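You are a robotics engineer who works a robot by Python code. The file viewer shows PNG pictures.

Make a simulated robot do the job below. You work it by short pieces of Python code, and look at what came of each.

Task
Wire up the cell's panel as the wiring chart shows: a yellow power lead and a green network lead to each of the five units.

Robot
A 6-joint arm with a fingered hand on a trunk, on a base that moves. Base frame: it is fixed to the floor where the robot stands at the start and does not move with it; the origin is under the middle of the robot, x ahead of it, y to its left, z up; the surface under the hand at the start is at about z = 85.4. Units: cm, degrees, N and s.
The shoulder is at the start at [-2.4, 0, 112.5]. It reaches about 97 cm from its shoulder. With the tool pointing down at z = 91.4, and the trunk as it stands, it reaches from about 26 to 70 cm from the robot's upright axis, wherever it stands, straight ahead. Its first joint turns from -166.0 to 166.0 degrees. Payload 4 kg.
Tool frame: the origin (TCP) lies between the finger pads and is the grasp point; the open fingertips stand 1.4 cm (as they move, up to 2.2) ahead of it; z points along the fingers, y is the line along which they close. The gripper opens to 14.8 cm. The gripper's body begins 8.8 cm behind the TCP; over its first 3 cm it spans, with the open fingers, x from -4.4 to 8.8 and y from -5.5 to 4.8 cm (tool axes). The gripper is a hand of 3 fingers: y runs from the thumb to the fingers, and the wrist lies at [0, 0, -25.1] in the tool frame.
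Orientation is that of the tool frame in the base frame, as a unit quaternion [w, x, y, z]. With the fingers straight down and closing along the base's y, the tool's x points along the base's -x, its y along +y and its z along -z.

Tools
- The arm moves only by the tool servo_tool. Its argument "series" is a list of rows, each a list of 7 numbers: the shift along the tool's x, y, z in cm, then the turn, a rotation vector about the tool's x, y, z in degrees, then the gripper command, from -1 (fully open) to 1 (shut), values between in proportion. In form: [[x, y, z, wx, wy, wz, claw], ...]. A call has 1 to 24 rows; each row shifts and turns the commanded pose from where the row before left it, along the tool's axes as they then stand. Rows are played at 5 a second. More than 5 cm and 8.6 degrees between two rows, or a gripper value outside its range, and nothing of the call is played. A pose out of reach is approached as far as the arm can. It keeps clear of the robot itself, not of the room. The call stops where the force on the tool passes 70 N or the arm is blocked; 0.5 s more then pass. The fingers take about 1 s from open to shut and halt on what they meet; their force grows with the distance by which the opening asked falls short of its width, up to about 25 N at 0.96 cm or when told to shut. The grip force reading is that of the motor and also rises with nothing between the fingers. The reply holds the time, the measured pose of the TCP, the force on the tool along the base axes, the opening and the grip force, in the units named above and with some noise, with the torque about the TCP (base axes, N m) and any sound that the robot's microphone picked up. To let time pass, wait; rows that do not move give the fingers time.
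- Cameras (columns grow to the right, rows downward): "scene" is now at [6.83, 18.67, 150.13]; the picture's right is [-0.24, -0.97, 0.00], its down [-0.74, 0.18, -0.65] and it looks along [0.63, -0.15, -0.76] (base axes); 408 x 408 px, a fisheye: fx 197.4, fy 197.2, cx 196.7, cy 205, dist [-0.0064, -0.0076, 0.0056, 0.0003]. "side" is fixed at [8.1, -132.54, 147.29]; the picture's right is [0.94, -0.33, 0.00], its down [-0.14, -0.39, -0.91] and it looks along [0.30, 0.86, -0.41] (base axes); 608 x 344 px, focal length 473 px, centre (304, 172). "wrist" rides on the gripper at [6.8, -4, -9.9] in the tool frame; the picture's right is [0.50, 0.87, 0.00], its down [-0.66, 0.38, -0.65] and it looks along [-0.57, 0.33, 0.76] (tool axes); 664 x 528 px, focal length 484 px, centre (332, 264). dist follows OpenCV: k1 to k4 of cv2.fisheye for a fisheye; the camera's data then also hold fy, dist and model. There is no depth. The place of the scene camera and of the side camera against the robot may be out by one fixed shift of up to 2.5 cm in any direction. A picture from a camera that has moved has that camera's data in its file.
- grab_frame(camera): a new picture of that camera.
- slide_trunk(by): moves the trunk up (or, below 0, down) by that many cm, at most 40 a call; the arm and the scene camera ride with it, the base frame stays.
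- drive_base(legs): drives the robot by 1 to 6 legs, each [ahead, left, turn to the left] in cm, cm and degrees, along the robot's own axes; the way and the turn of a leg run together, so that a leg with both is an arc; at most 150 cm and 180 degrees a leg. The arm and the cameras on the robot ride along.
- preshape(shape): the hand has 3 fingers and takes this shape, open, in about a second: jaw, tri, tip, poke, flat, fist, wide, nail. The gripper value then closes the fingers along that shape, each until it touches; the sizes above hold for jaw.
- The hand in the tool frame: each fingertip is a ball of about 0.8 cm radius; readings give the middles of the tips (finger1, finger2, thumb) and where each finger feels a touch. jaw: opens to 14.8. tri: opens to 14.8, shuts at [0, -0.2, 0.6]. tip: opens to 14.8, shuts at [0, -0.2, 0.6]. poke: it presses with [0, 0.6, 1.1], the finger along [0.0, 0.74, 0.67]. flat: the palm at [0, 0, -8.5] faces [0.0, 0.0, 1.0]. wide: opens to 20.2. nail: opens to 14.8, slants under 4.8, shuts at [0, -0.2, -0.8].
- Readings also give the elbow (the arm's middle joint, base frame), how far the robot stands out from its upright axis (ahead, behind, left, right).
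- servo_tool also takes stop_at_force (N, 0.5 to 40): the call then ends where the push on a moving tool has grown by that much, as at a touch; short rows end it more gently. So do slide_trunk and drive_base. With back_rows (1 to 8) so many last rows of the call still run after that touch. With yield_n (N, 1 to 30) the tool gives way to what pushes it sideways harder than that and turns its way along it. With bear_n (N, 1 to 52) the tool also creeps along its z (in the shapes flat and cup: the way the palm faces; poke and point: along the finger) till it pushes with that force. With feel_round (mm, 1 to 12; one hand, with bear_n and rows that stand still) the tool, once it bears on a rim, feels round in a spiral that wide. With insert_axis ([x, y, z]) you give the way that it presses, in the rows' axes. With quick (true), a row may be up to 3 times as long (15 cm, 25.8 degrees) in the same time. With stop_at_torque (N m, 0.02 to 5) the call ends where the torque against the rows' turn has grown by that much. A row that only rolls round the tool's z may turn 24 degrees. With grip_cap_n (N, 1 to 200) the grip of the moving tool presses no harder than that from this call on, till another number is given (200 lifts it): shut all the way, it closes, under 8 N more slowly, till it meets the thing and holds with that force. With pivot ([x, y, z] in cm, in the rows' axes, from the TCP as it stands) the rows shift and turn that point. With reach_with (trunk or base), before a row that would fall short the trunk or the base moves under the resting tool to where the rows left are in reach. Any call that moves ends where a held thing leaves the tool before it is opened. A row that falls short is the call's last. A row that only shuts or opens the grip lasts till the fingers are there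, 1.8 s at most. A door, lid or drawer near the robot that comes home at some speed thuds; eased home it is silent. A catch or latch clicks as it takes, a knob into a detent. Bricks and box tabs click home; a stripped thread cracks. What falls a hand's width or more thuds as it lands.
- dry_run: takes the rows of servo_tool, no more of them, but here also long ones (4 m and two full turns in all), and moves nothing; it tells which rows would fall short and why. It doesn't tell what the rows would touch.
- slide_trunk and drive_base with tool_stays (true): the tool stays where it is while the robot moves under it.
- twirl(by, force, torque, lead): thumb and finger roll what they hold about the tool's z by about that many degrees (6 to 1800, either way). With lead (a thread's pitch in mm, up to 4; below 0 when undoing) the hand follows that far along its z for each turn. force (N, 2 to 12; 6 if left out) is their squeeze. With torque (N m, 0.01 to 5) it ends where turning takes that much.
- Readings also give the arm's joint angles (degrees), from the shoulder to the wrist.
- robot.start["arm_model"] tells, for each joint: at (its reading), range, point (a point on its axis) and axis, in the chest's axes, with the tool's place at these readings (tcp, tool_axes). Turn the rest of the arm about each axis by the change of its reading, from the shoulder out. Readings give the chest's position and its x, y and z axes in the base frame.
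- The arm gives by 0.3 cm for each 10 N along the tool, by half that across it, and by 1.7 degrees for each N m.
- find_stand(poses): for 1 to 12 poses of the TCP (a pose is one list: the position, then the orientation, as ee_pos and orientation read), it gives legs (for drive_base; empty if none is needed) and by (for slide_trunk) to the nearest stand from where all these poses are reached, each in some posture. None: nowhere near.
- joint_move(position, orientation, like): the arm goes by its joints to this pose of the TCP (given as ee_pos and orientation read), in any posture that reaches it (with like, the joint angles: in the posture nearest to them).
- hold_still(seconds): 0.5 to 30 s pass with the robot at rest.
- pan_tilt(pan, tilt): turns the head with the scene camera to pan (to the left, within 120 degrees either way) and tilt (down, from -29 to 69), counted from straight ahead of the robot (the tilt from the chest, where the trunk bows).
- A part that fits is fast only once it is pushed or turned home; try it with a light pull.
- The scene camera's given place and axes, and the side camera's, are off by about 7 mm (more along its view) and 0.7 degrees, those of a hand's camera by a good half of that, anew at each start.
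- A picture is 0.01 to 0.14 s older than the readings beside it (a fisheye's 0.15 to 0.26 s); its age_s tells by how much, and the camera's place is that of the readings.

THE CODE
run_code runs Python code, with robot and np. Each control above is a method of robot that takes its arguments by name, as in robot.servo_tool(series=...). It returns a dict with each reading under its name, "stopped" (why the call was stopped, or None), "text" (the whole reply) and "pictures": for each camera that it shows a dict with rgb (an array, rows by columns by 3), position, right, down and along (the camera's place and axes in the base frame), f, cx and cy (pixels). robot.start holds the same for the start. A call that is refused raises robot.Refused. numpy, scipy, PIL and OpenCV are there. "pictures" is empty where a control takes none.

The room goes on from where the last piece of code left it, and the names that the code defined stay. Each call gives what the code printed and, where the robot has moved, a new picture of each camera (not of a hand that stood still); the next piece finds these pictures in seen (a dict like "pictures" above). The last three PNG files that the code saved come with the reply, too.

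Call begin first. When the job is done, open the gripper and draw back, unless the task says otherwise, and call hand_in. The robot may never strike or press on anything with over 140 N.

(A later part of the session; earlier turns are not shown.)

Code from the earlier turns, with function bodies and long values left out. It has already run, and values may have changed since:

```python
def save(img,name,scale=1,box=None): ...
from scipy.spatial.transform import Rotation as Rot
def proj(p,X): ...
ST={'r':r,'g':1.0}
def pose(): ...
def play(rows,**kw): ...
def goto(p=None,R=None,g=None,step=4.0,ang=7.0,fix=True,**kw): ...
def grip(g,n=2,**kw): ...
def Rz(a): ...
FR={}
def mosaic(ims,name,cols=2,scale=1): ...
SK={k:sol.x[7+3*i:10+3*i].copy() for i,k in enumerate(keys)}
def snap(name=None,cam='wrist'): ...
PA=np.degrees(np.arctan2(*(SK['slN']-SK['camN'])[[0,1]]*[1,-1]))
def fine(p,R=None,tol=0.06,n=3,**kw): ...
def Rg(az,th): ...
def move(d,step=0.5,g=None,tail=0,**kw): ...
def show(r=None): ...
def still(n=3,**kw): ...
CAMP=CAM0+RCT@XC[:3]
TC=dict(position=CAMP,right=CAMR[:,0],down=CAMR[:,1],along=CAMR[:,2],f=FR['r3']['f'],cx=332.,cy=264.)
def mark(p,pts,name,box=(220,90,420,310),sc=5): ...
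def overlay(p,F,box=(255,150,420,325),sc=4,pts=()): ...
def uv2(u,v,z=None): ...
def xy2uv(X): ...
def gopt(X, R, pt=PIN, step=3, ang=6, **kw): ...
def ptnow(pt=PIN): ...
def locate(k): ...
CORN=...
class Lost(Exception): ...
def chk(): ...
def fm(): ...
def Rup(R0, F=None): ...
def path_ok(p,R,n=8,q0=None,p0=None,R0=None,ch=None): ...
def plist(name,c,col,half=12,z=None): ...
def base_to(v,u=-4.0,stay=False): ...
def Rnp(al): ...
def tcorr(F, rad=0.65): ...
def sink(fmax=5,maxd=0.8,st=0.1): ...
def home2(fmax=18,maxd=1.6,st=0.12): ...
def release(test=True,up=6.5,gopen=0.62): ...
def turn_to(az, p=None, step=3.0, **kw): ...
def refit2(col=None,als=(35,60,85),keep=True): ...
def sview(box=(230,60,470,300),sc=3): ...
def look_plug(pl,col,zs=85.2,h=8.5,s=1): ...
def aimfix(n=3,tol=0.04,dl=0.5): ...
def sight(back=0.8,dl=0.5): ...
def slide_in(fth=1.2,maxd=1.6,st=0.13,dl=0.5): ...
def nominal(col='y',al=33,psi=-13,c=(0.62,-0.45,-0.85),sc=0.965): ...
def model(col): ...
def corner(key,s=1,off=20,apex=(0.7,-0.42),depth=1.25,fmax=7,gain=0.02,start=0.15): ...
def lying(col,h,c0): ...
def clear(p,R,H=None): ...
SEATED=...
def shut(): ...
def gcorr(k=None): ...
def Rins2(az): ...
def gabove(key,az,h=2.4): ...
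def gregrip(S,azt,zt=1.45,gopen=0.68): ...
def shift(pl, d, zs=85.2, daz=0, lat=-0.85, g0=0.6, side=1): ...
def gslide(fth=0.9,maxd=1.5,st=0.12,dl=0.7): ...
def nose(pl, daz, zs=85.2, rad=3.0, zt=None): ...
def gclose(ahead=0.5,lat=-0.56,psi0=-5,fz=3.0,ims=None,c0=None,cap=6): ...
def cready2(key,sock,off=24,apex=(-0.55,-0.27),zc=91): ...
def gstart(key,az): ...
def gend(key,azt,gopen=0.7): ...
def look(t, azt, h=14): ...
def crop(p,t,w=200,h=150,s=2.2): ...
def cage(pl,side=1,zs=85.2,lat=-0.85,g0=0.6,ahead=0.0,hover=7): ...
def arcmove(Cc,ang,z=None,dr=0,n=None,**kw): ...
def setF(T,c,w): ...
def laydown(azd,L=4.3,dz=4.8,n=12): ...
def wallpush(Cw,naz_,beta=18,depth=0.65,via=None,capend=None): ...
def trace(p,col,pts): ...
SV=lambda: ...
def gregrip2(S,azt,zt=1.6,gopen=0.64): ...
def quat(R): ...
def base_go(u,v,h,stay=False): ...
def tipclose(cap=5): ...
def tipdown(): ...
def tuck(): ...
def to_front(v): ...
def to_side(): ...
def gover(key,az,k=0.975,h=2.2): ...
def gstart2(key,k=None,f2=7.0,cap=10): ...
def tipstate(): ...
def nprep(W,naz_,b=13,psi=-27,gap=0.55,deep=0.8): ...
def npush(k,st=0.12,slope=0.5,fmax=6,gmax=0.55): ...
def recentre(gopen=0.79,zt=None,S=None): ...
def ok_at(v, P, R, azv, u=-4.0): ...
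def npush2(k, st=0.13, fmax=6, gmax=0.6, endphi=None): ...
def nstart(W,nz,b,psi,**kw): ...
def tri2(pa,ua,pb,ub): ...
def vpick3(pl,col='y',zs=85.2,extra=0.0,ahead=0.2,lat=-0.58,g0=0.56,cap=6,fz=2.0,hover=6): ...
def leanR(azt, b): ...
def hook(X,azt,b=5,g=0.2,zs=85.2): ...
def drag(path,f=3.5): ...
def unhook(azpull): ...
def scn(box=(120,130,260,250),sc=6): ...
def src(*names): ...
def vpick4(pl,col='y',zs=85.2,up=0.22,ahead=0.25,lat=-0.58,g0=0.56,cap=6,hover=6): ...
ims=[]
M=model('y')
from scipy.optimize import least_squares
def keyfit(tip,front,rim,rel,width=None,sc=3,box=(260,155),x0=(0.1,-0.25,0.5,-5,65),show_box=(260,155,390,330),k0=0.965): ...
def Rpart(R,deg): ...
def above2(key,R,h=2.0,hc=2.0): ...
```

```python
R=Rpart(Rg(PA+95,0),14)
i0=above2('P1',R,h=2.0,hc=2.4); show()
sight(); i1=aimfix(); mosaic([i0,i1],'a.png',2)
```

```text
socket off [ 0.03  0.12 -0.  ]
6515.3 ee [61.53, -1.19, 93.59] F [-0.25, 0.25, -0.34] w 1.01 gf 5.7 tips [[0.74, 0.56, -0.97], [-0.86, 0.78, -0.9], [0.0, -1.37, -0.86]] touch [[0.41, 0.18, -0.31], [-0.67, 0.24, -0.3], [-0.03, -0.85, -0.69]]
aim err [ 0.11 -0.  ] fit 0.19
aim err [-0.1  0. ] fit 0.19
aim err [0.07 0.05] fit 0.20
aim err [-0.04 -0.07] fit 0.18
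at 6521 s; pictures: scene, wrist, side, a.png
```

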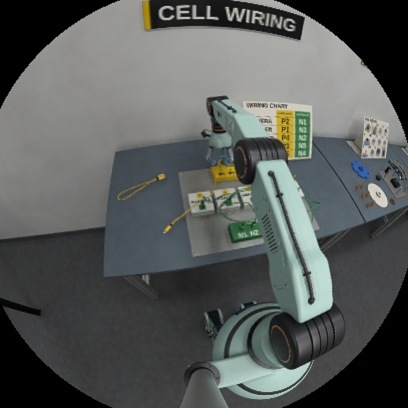

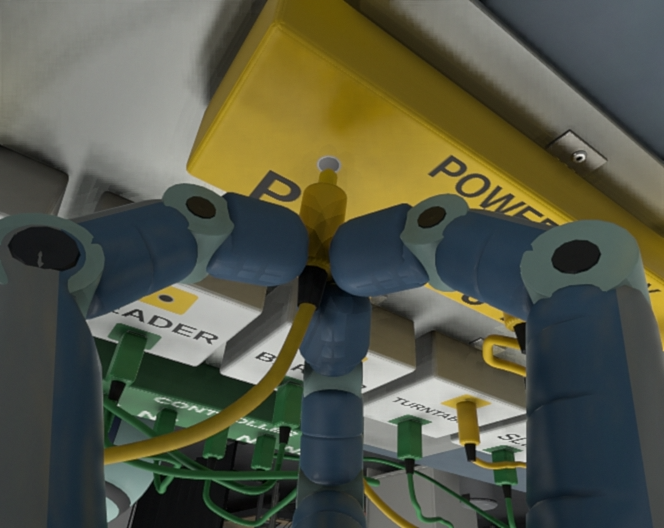

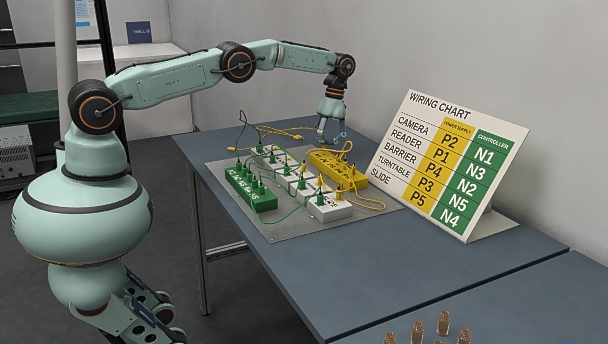

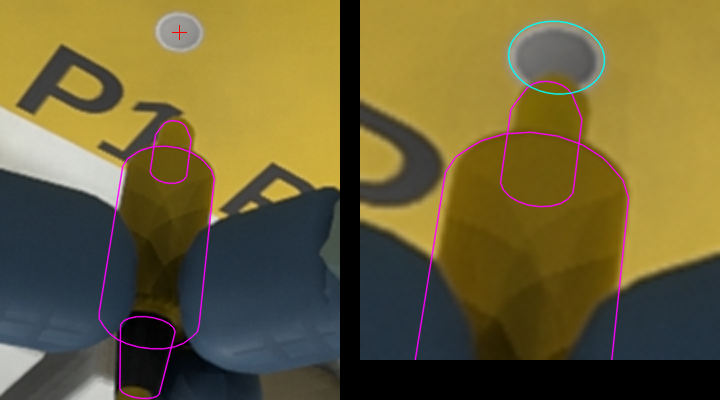

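```python
i0=slide_in(); i1=sink(3.5,maxd=0.8); mosaic([i0,i1],'a.png',2)
```

```text
0.30 [ 0.1 -0.3 -0.1]; 0.14 [ 0.  -0.2  0.1]; 0.15 [-0.2  0.  -0.2]; 0.10 [0.4 0.3 0.5]; -0.07 [ 0.5 -0.3  1.5]
-0.04 [ 0.2 -0.6  2.2]; -0.23 [ 0.1 -0.3  2.9]; -0.26 [-0.  -0.4  4.3]
6529.8 ee [61.57, -1.03, 91.3] F [-0.08, -0.23, 4.15] w 1.07 gf 6.2 tips [[0.74, 0.56, -0.97], [-0.84, 0.75, -0.98], [0.0, -1.37, -0.86]] touch [[0.56, -0.06, -0.22], [-0.68, 0.13, -0.36], [-0.09, -0.8, -0.65]]
at 6530 s; pictures: scene, wrist, side, a.png
```

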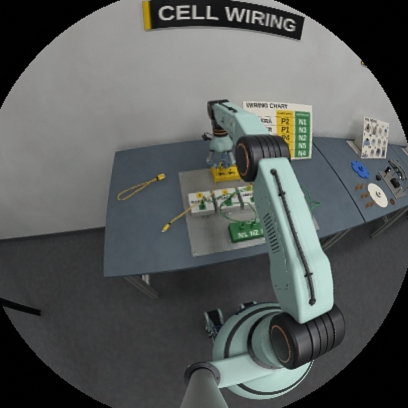

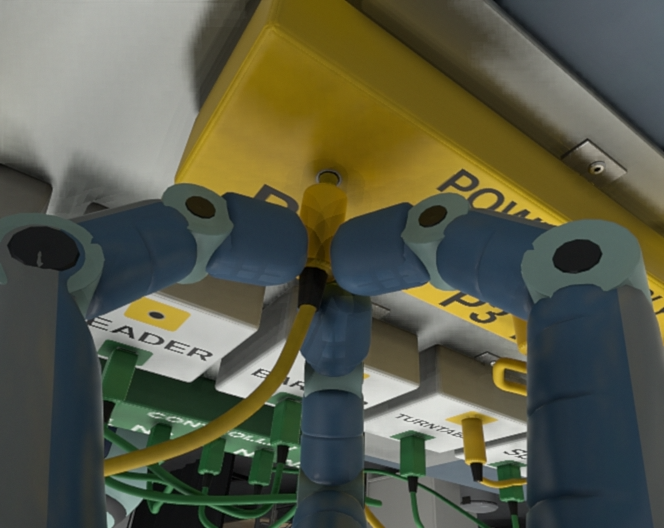

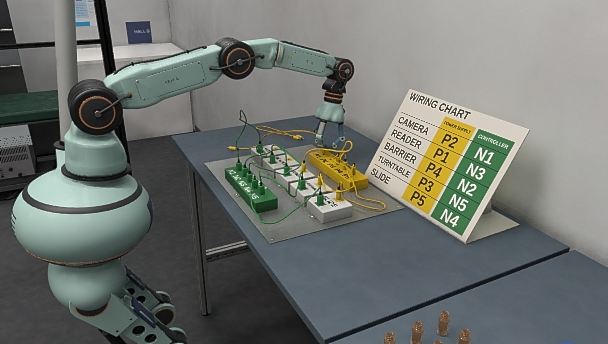

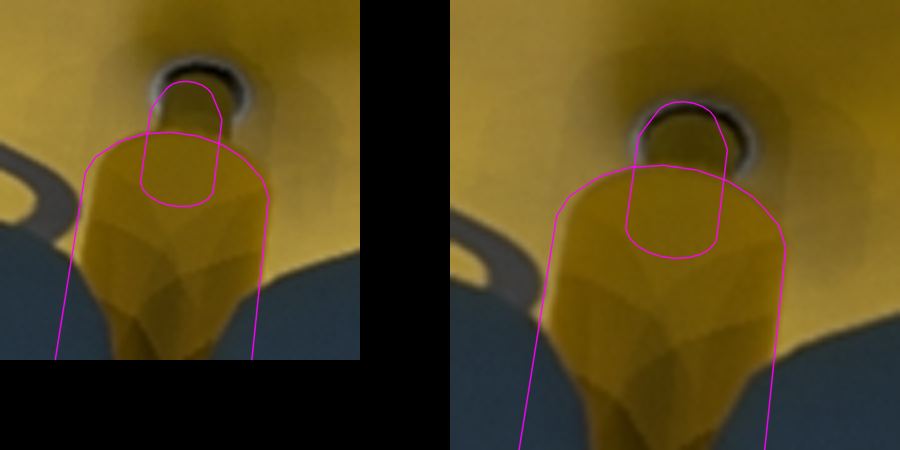

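```python
a=pose()[1]@ST['F']['R'][:,2]; print(a)
move(np.r_[a[:2]*2.2,0],0.1,tail=3); print(fm())
i1=sink(8,maxd=0.7); save(mark(snap(),[],None,(260,155,390,330),3),'a.png')
```

```text
[ 0.11  0.06 -0.99]
[-0.79 -0.72  3.92]
-0.28 [-0.8 -0.1  3.9]; -0.36 [-0.1 -0.5  5.4]; -0.41 [ 0.3 -0.5  6. ]; -0.60 [-0.2 -0.6  7. ]; -0.63 [ 0.2 -0.6  7.7]; -0.70 [-0.  -0.4  8.7]
6536.7 ee [61.71, -1.01, 90.86] F [-0.07, -0.25, 8.59] w 1.12 gf 5.9 tips [[0.74, 0.56, -0.97], [-0.84, 0.75, -0.98], [0.0, -1.37, -0.86]] touch [[0.5, 0.01, -0.36], [-0.64, 0.18, -0.5], [-0.09, -0.95, -0.58]]
at 6537 s; pictures: scene, wrist, side, a.png
```

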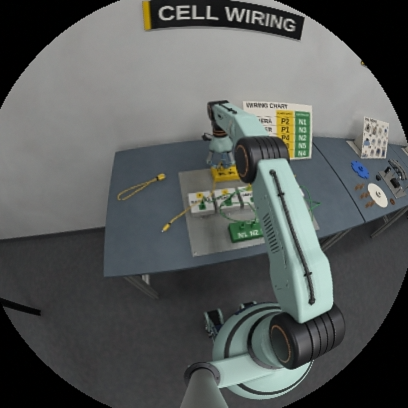

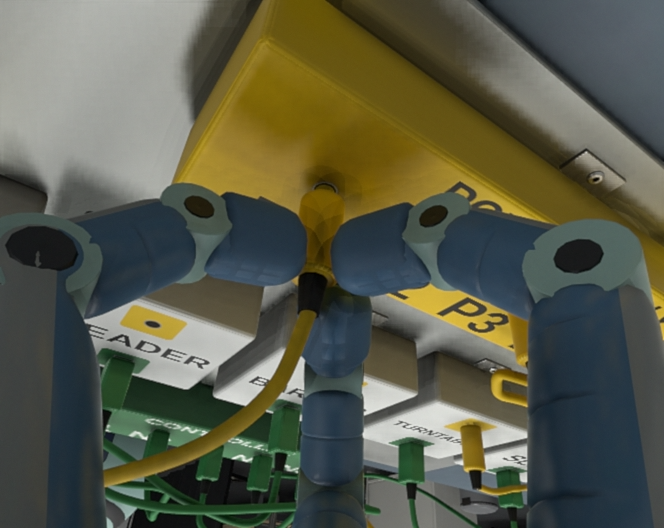

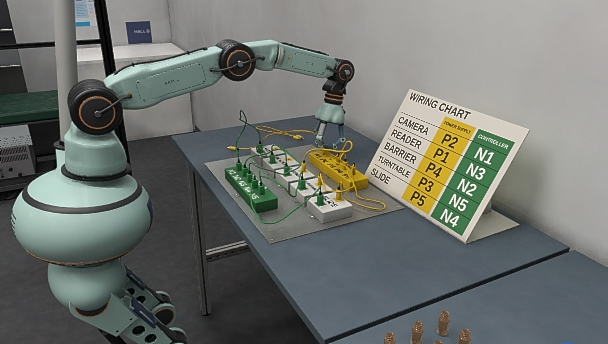

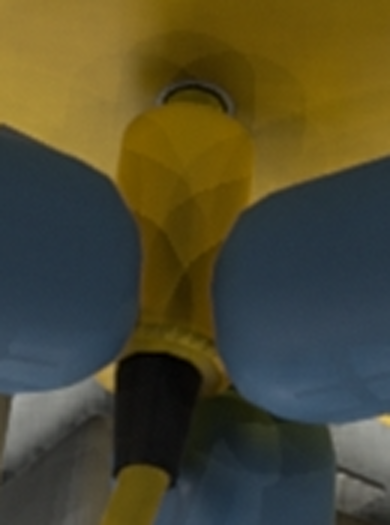

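```python
grip(1.0,3,grip_cap_n=14); show()
h=home2(fmax=16); print(h); save(mark(snap(),[],None,(260,155,390,330),3),'a.png')
```

```text
6537.5 ee [61.71, -0.99, 90.86] F [0.34, 0.2, 7.83] w 1.1 gf 13.9 tips [[0.74, 0.56, -0.97], [-0.84, 0.75, -0.98], [0.0, -1.37, -0.86]] touch [[0.61, -0.08, -0.24], [-0.6, 0.15, -0.38], [-0.09, -0.92, -0.39]]
2.12 [ 0.6 -0.6  9.6] d0.0; 2.07 [ 0.4 -0.5 10.8] d0.0; 1.85 [ 1.   0.3 11. ] d0.0; 1.81 [ 0.6 -0.2  8.9] d0.0['heard: snap']; 1.58 [ 0.1 -0.8 10.2] d0.0; 1.57 [-0.1 -0.4 12.5] d0.1; 1.53 [-0.3  1.1 14.2] d0.1
6544.0 ee [61.88, -0.89, 90.29] F [-0.28, 1.08, 14.17] w 1.11 gf 13.8 tips [[0.74, 0.56, -0.97], [-0.9, 0.8, -1.02], [0.02, -1.38, -0.88]] touch [[0.53, -0.06, -0.31], [-0.63, 0.2, -0.48], [-0.08, -1.01, -0.33]]
True
at 6544 s; pictures: scene, wrist, side, a.png
```

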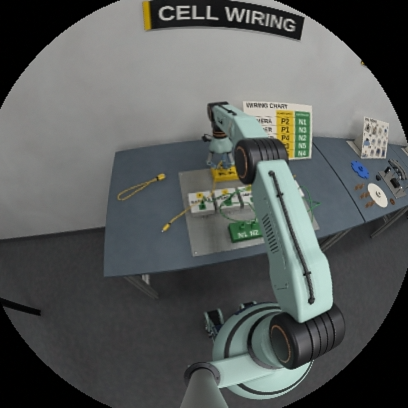

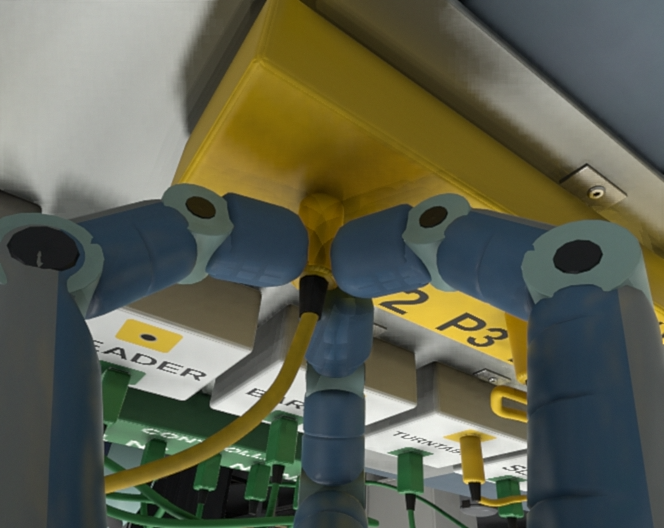

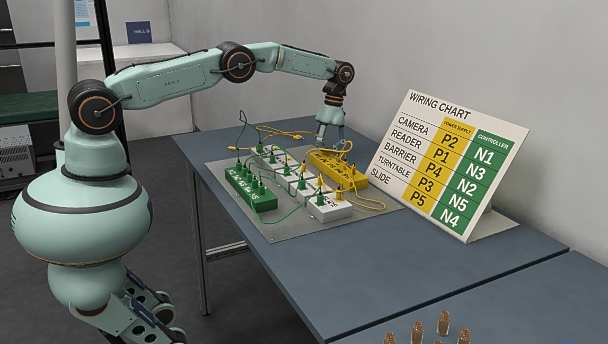

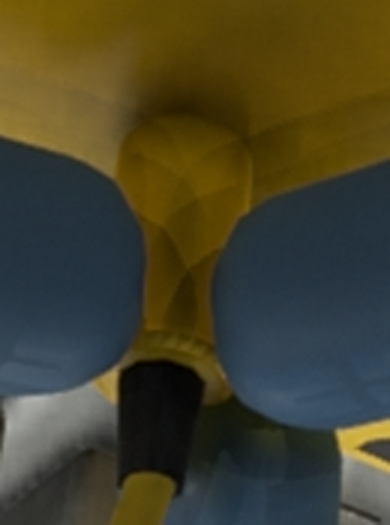

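```python
ok=release(up=4.5,gopen=0.7); print(ok); SEATED.append('P1')
grip(0.5,3); r=goto(pose()[0]+[0,0,4],Rg(PA+95,0),step=1.0,stop_at_force=3); show()
save(sview((180,90,400,230),4),'b.png'); save(scn((110,130,290,270),5),'c.png')
```

```text
pull 1.69 [ 0.54 -0.38 -2.31]
6554.7 ee [61.9, -0.98, 95.05] F [0.1, -0.14, -0.07] w 2.18 gf 0.1 tips [[1.61, 0.98, -0.81], [-1.57, 0.89, -0.83], [-0.04, -1.85, -0.79]] touch None
True
6557.9 ee [61.76, -0.95, 98.94] F [0.0, -0.9, -0.3] w 3.54 gf 0.1 tips [[2.27, 1.29, -0.87], [-2.32, 1.31, -0.77], [0.03, -2.67, -0.79]] touch None
at 6558 s; pictures: scene, wrist, side, b.png, c.png
```

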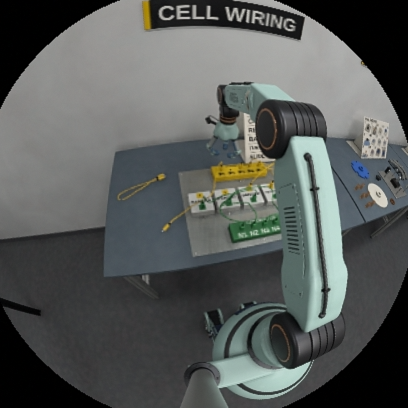

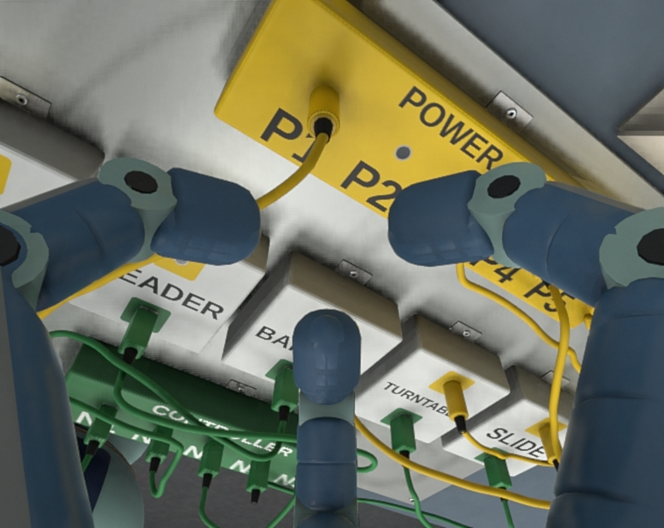

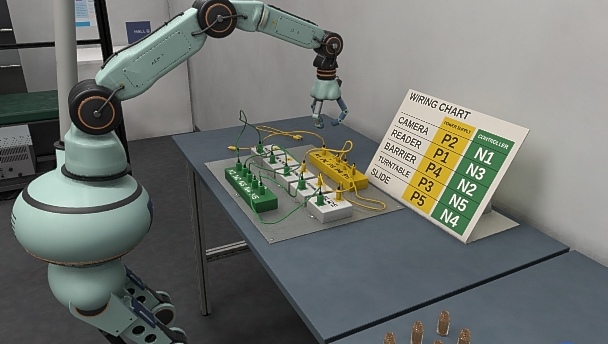

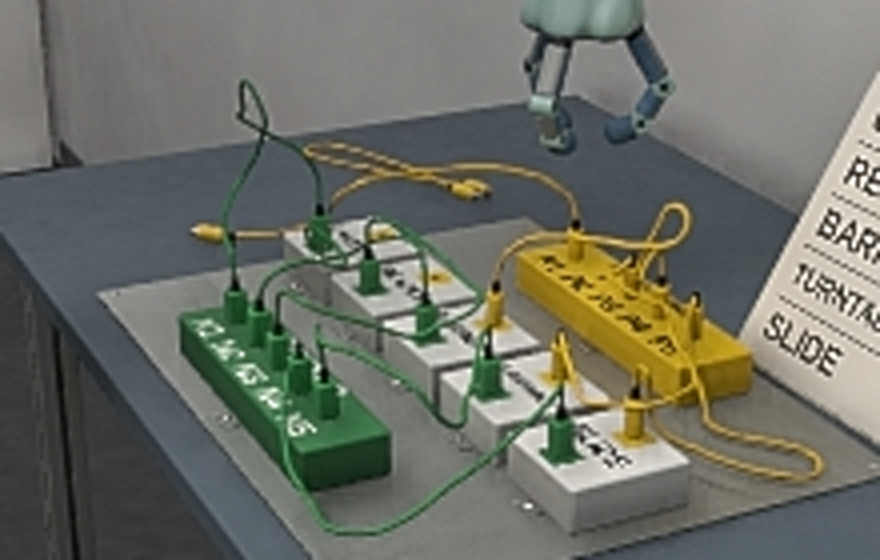

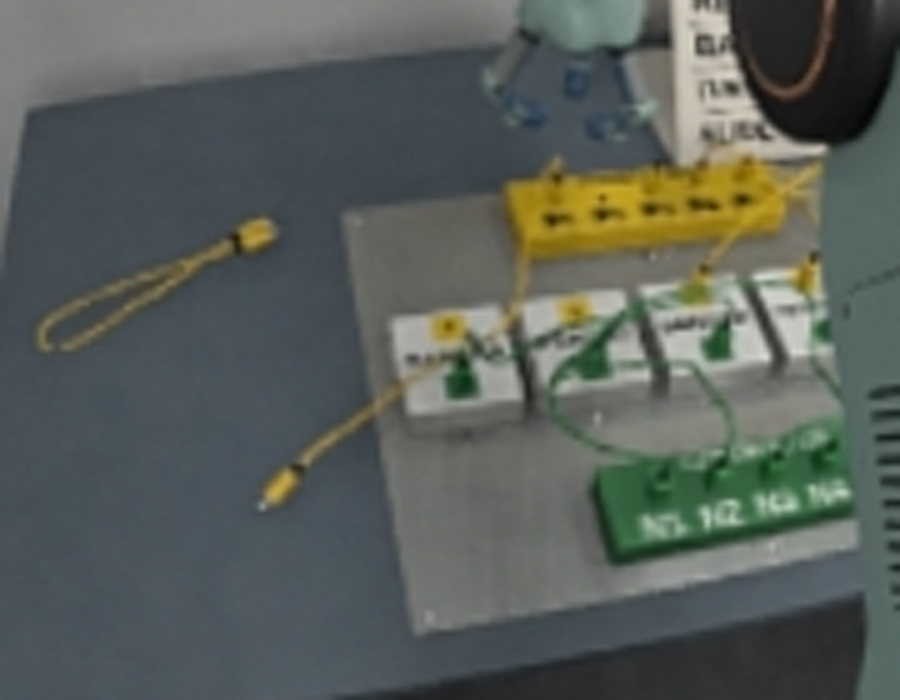

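```python
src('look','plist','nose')
r=goto(uv2(56,6,104),Rg(PA+150,0),step=2.5,stop_at_force=4); print(r['stopped'])
base_to(12,u=-4,stay=True)
turn_to(PA+200,uv2(42,20,100),step=2.5); still(2); p=snap('lk'); show(); save(p['rgb'],'a.png')
```

```text
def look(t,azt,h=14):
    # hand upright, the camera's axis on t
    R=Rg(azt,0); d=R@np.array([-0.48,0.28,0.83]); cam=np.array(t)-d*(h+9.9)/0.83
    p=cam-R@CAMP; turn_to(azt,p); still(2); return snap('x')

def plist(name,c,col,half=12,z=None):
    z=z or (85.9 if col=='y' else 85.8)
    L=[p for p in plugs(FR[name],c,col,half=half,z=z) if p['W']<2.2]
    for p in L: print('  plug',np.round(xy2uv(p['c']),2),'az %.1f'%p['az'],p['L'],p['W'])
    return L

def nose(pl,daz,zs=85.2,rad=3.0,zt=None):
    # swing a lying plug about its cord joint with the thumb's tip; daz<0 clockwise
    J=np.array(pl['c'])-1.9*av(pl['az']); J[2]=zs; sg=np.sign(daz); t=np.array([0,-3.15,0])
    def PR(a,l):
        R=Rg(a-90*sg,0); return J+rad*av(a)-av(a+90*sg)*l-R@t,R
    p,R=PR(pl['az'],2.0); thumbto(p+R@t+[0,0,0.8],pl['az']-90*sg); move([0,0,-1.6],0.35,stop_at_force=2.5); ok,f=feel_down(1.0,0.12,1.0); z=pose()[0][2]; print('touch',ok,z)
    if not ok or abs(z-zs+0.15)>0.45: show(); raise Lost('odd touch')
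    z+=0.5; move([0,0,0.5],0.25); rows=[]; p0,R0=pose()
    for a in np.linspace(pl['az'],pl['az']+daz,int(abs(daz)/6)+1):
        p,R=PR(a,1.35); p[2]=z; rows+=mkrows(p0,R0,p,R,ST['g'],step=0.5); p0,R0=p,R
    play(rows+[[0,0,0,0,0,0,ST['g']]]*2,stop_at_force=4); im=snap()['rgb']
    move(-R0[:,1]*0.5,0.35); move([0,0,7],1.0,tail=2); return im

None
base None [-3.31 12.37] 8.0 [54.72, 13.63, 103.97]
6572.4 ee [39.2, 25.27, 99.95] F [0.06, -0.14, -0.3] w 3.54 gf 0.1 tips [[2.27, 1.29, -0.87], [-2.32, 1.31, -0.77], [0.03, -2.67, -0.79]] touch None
at 6572 s; pictures: scene, wrist, side, a.png
```

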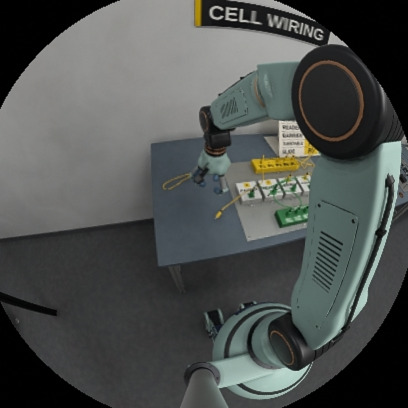

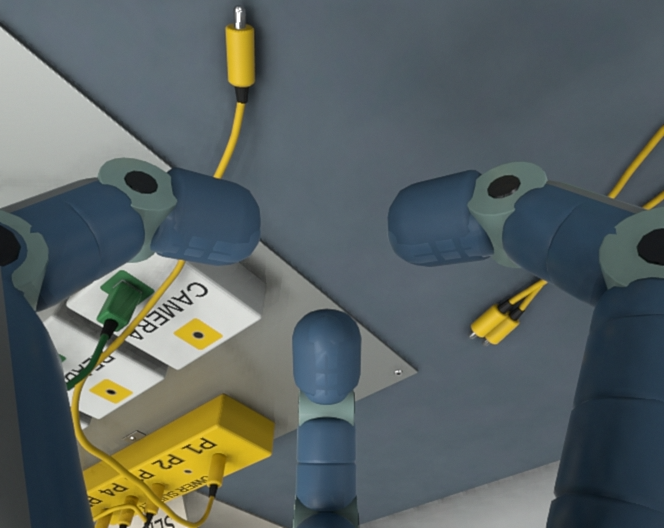

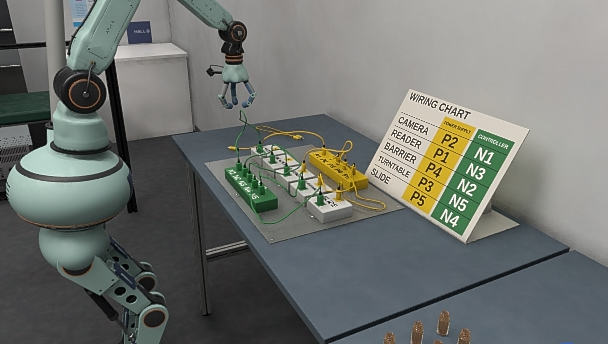

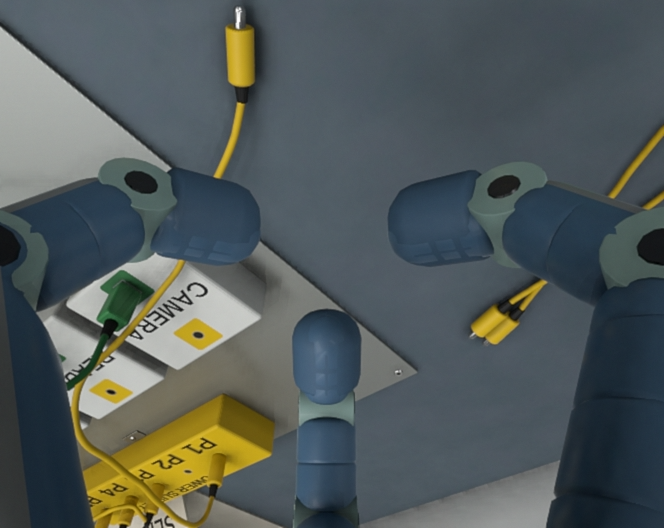

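```python
L=plist('lk',uv2(37,17,85.9),'y',half=6)
q=L[0]
if abs((q['az']-(PA+140)+180)%360-180)>90: q['az']+=180
q=look_plug(q,'y',85.2); save(FR['lk']['rgb'],'a.png')
print(vpick4(q,ahead=0.05,up=0.2))
```

```text
plug [39.13 16.94] az 140.6 2.78 1.33
plug [38.89 16.78] az 142.7 2.79 1.34 moved [-0.22 -0.2 ]
touch at 84.95 [[1.93, 0.67, 0.08], [-1.75, 0.86, 0.05], [-0.01, -2.32, -0.03]]
lying c [ 0.04 -0.43 -0.44] psi 0.5 k 0.974 rms 0.19
lying c [ 0.06 -0.57 -0.44] psi 0.3 k 0.971 rms 0.20
6590.6 ee [36.9, 22.42, 84.96] F [-0.05, 0.07, 0.3] w 2.94 gf 0.0 tips [[1.99, 1.07, -0.85], [-1.87, 1.17, -0.78], [0.02, -2.3, -0.82]] touch None
6592.4 ee [36.91, 22.42, 84.96] F [0.05, -0.1, 0.19] w 1.64 gf 4.4 tips [[1.17, 0.71, -0.98], [-1.25, 0.76, -0.81], [0.01, -1.71, -0.82]] touch [[1.16, 0.12, -0.85], [-0.83, 0.33, -0.82], [0.11, -1.08, -0.8]]
6594.3 ee [36.81, 22.37, 85.84] F [0.74, -0.13, -0.37] w 1.59 gf 3.8 tips [[1.19, 0.75, -0.95], [-1.32, 0.77, -0.77], [0.01, -1.71, -0.82]] touch [[1.13, 0.1, -0.65], [-0.9, 0.21, -0.78], [0.1, -1.09, -0.78]]
lying c [ 0.22 -0.46 -0.54] psi -5.4 k 0.978 rms 0.26
(array([ 0.22, -0.46, -0.54]), np.float64(-5.439930653300968))
at 6594 s; pictures: scene, wrist, side, a.png, pick.png
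```

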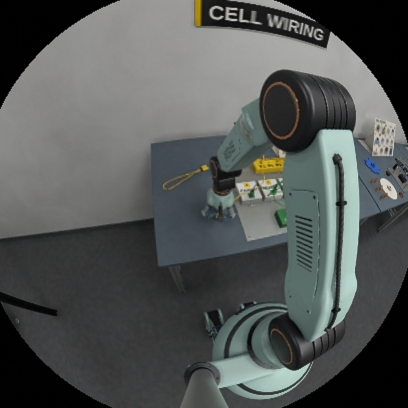

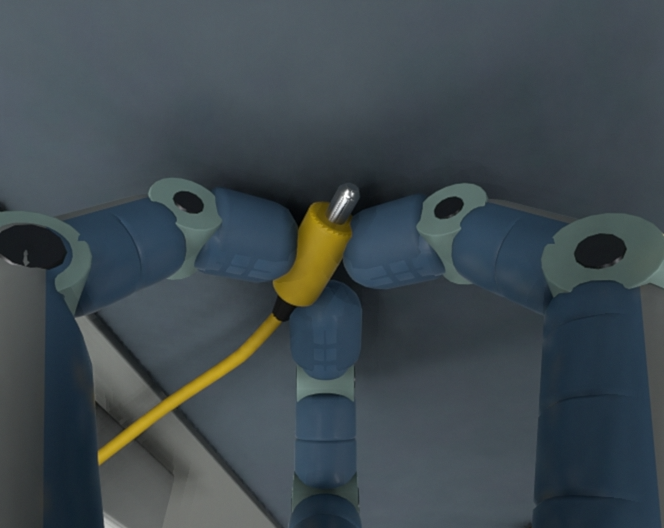

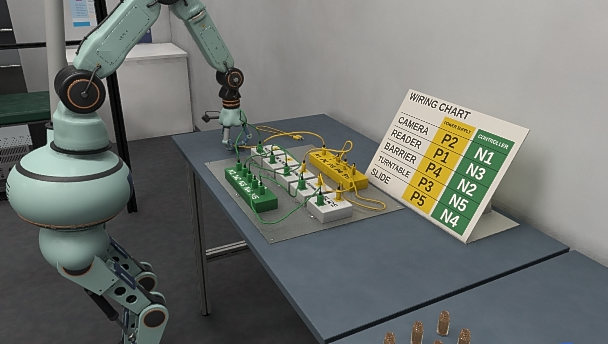

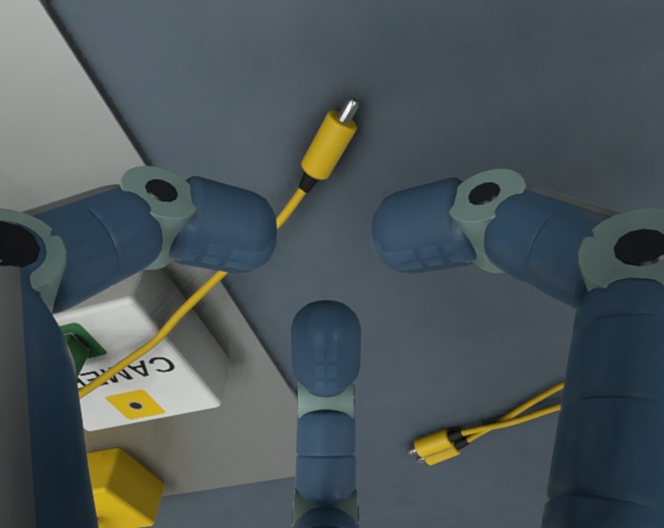

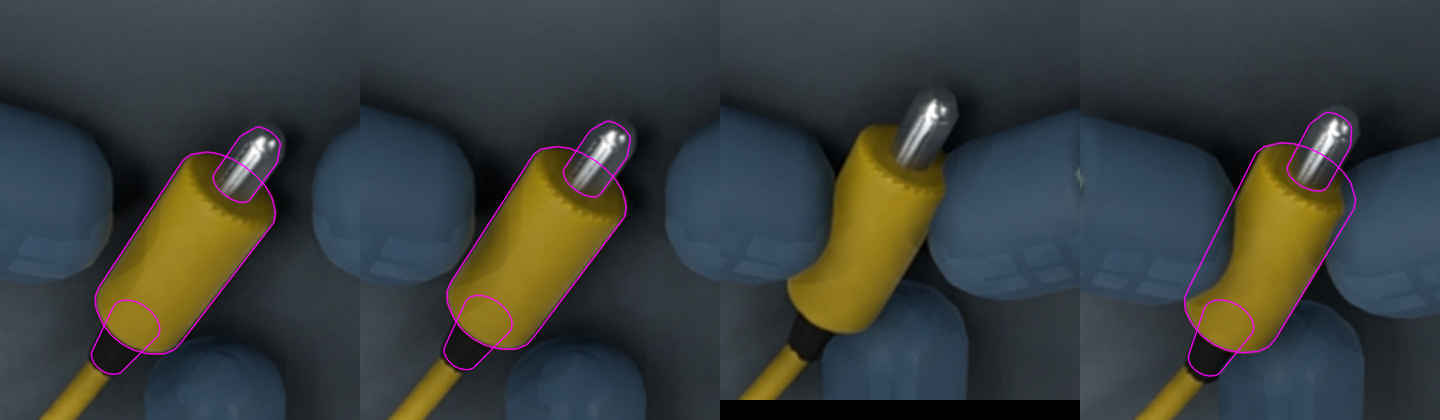

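```python
move([0,0,85.15-pose()[0][2]],0.3,tail=3,stop_at_force=2); show()
grip(0.56,4); move([0,0,85.3-pose()[0][2]],0.3,tail=3); show()
ahead,lat=0.12,-0.58; ims=[]
for i in range(3):
    ct,psi,rms,im=lying('y',pose()[0][2]-85.05,(ahead,lat)); e=np.array([ct[0]-ahead,ct[1]-lat,0])
    if rms>0.3 or np.linalg.norm(e)>0.9 or abs(psi)>15: mosaic([im],'pick.png',1); raise Lost('lying fit')
    if np.linalg.norm(e)<0.08 and abs(psi)<3 or i==2: break
    play([[float(e[0]),float(e[1]),0,0,0,float(np.clip(psi,-8,8)) if abs(psi)>2 else 0,ST['g']]]+[[0,0,0,0,0,0,ST['g']]]*2)
ims.append(im); show(); mosaic(ims,'pick.png',4)
```

```text
6595.7 ee [36.75, 22.35, 85.16] F [0.25, -0.24, -0.02] w 1.57 gf 4.5 tips [[1.19, 0.75, -0.95], [-1.32, 0.77, -0.77], [0.01, -1.71, -0.82]] touch [[1.2, 0.11, -0.71], [-0.91, 0.31, -0.73], [0.06, -1.12, -0.86]]
6598.4 ee [36.91, 22.36, 85.42] F [0.01, 0.07, -0.12] w 3.23 gf 0.0 tips [[2.12, 1.16, -0.79], [-2.15, 1.24, -0.87], [0.04, -2.41, -0.79]] touch None
lying c [ 0.22 -0.58 -0.32] psi -6.4 k 0.974 rms 0.19
lying c [ 0.18 -0.62 -0.38] psi -0.1 k 0.965 rms 0.19
6599.1 ee [36.71, 22.54, 85.36] F [-0.16, -0.31, 0.37] w 3.23 gf 0.1 tips [[2.12, 1.16, -0.79], [-2.15, 1.31, -0.78], [0.04, -2.41, -0.79]] touch None
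at 6599 s; pictures: scene, wrist, side, pick.png
```

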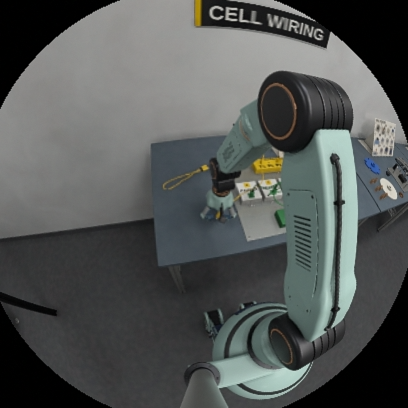

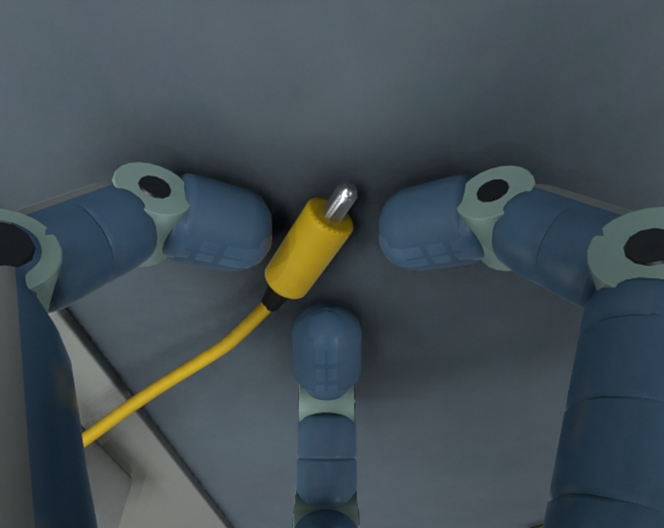

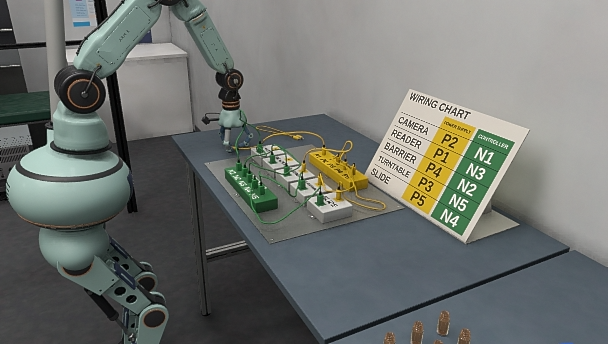

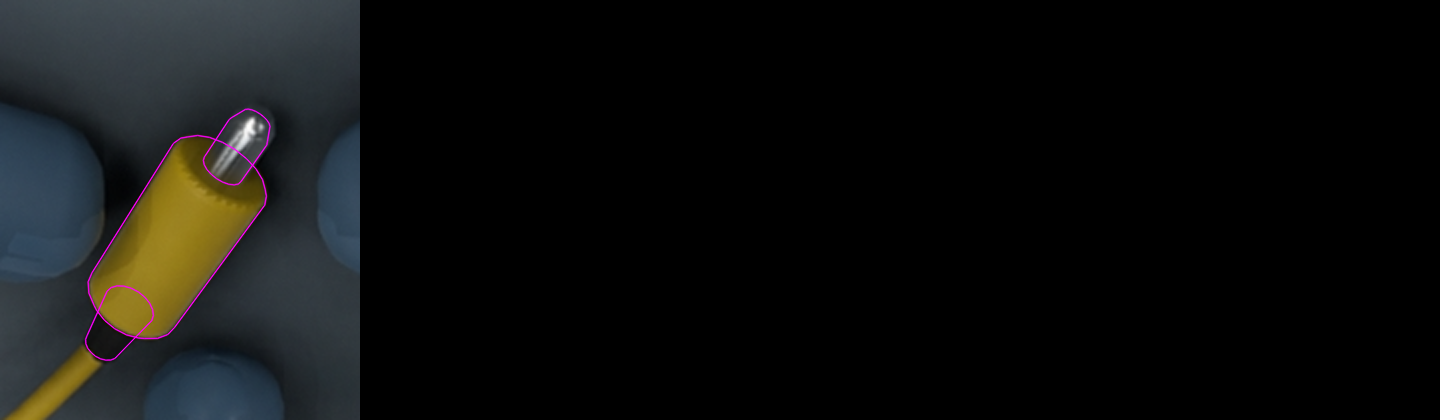

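```python
for i in range(3):
    z=pose()[0][2]
    if abs(z-85.26)<0.05: break
    move([0,0,np.clip(85.26-z,-0.08,0.08)],0.1,tail=3); print(pose()[0][2])
grip(1.0,6,grip_cap_n=6); show(); ims=[mark(snap(),[],None,(240,140,420,340),2)]
move([0,0,0.8],0.4,tail=2); grip(1.0,3,grip_cap_n=7); grip(1.0,1,grip_cap_n=6); show()
ct,psi,rms,im=lying('y',0.17,(ahead,lat)); ims.append(im); mosaic(ims,'pick.png',2); chk()
```

```text
85.19
85.41
85.1
6604.2 ee [36.84, 22.43, 85.11] F [0.03, 0.07, 0.13] w 1.38 gf 5.8 tips [[1.01, 0.61, -0.86], [-1.13, 0.62, -0.72], [0.05, -1.69, -0.78]] touch [[0.83, 0.02, -0.32], [-0.96, 0.14, -0.28], [0.08, -1.08, -0.55]]
6606.1 ee [36.7, 22.42, 86.12] F [0.22, 0.05, -0.31] w 1.32 gf 6.5 tips [[1.04, 0.63, -0.97], [-1.1, 0.62, -0.78], [0.05, -1.69, -0.78]] touch [[0.88, -0.04, -0.35], [-0.77, 0.12, -0.55], [0.08, -1.17, -0.46]]
lying c [ 0.41 -0.65 -0.52] psi -6.0 k 0.961 rms 0.23
at 6606 s; pictures: scene, wrist, side, pick.png
```

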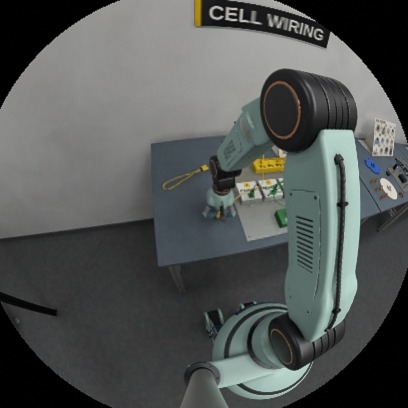

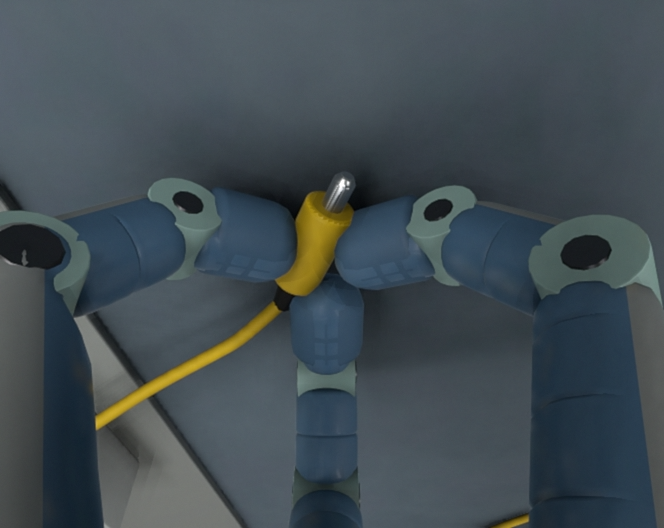

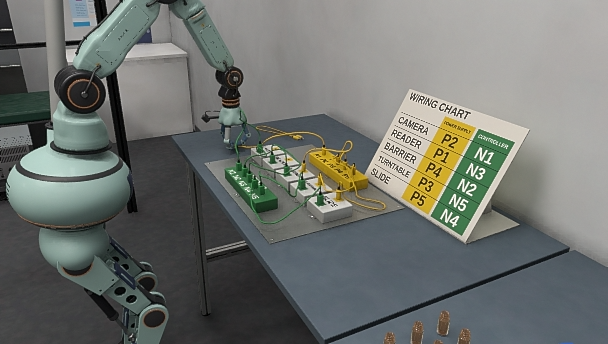

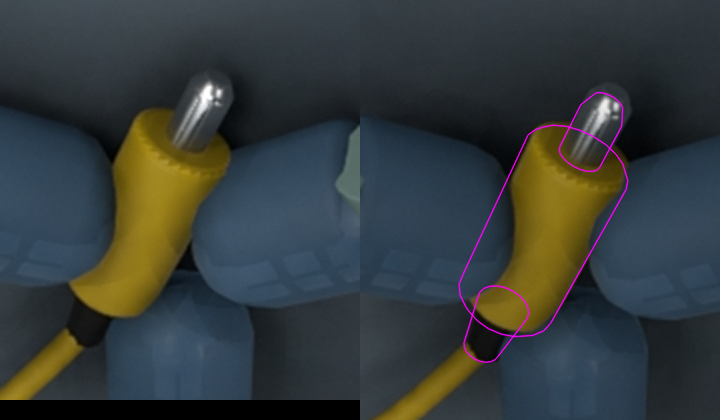

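```python
C,caz=CORN['L']; print(xy2uv(C),caz-PA)
for off in(20,10):
    R=Rg(caz-180+off+90,0); p=C+[0,0,-1.1]-R@[-0.65,-0.42,0]; print(off,(caz-180+off+90-PA)%360,clear(p,R),path_ok(p,R)[0])
move([0,0,5.5],1.0,tail=1); chk()
turn_to(PA+240,uv2(40.5,10,92),step=1.2); chk(); show()
save(sview((180,90,400,230),4),'b.png'); save(scn((130,130,310,270),5),'c.png')
```

```text
[41.96  6.88] -45.0
20 245.0 (np.float64(-0.0695755959800195), 'cam11') 23.435566349040553
10 235.0 (np.float64(-0.4493108276135189), 'cam11') 23.454018864906455
6609.7 ee [38.83, 15.2, 92.15] F [0.4, -0.5, 0.7] w 1.32 gf 5.8 tips [[1.13, 0.59, -0.84], [-1.1, 0.62, -0.78], [0.05, -1.69, -0.78]] touch [[0.87, -0.1, -0.42], [-0.81, 0.17, -0.53], [0.22, -1.22, -0.56]]
at 6610 s; pictures: scene, wrist, side, b.png, c.png
```

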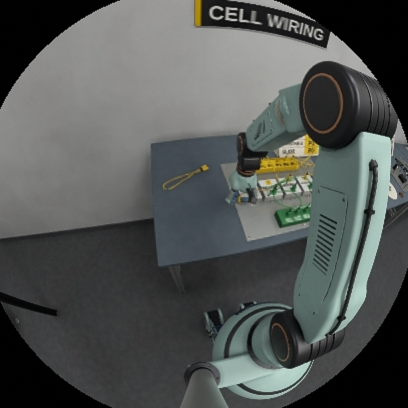

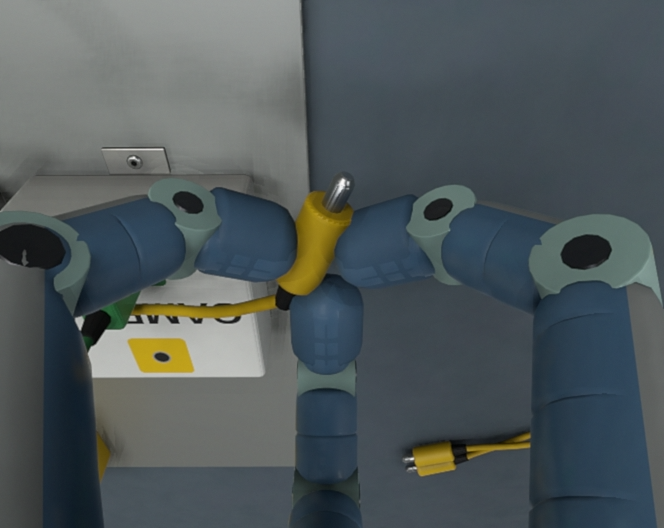

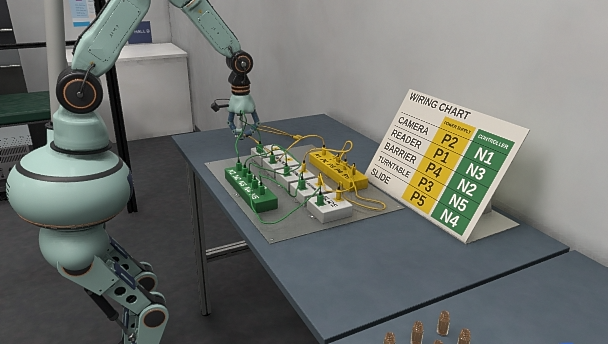

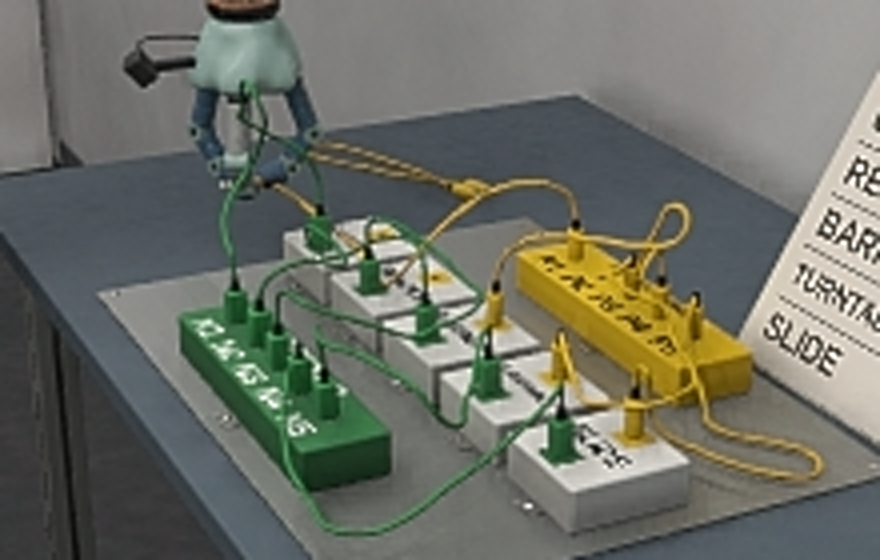

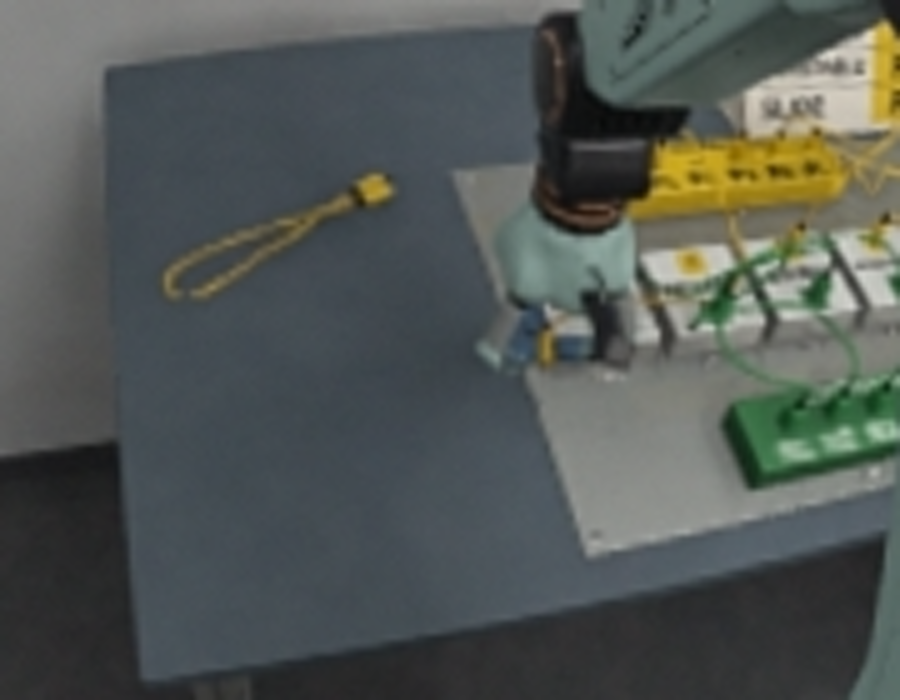

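```python
for off in(22,25,28):
    R=Rg(caz-180+off+90,0); p=C+[0,0,-1.1]-R@[-0.7,-0.45,0]; print(off,clear(p,R))
grip(1.0,2,grip_cap_n=4.5)
ims=corner('L',s=1,off=24,apex=(0.7,-0.45),depth=1.05,start=0.55,fmax=10,gain=0.008)
mosaic(ims,'a.png',2)
```

```text
22 (np.float64(0.03590667051553864), 'cam10')
25 (np.float64(0.0986630469106522), 'cam9')
28 (np.float64(0.13629740699134962), 'cam9')
0.47:[-0.1  0.1  0.2] 0.52:[ 0.2 -0.   0. ] 0.31:[ 0.1 -0.3 -0.4] 0.34:[-0.5  0.1 -3.2] 0.31:[-0.4  0.1 -4.4] 0.19:[-1.   0.6 -5.9] 0.14:[-0.9  0.1 -6.8] -0.10:[-0.1  1.9 -8. ] -0.25:[-0.1  2.4 -7.4] -0.31:[ 1.7  2.8 -7.9] -0.47:[ 2.3  2.6 -7.2] -0.81:[ 0.8  0.3 -0.9] -1.02:[ 0.1  0.2 -0.2] -1.18:[-0.1  0.1  0.1]
[-0.77 -0.61 -1.18]
6628.0 ee [40.06, 13.17, 87.58] F [0.16, 0.04, -0.06] w 1.12 gf 4.3 tips [[0.82, 0.6, -0.86], [-0.87, 0.64, -0.86], [-0.01, -1.55, -0.88]] touch [[0.7, 0.1, -0.67], [-0.49, 0.21, -1.11], [0.29, -1.14, -0.63]]
at 6628 s; pictures: scene, wrist, side, a.png
```

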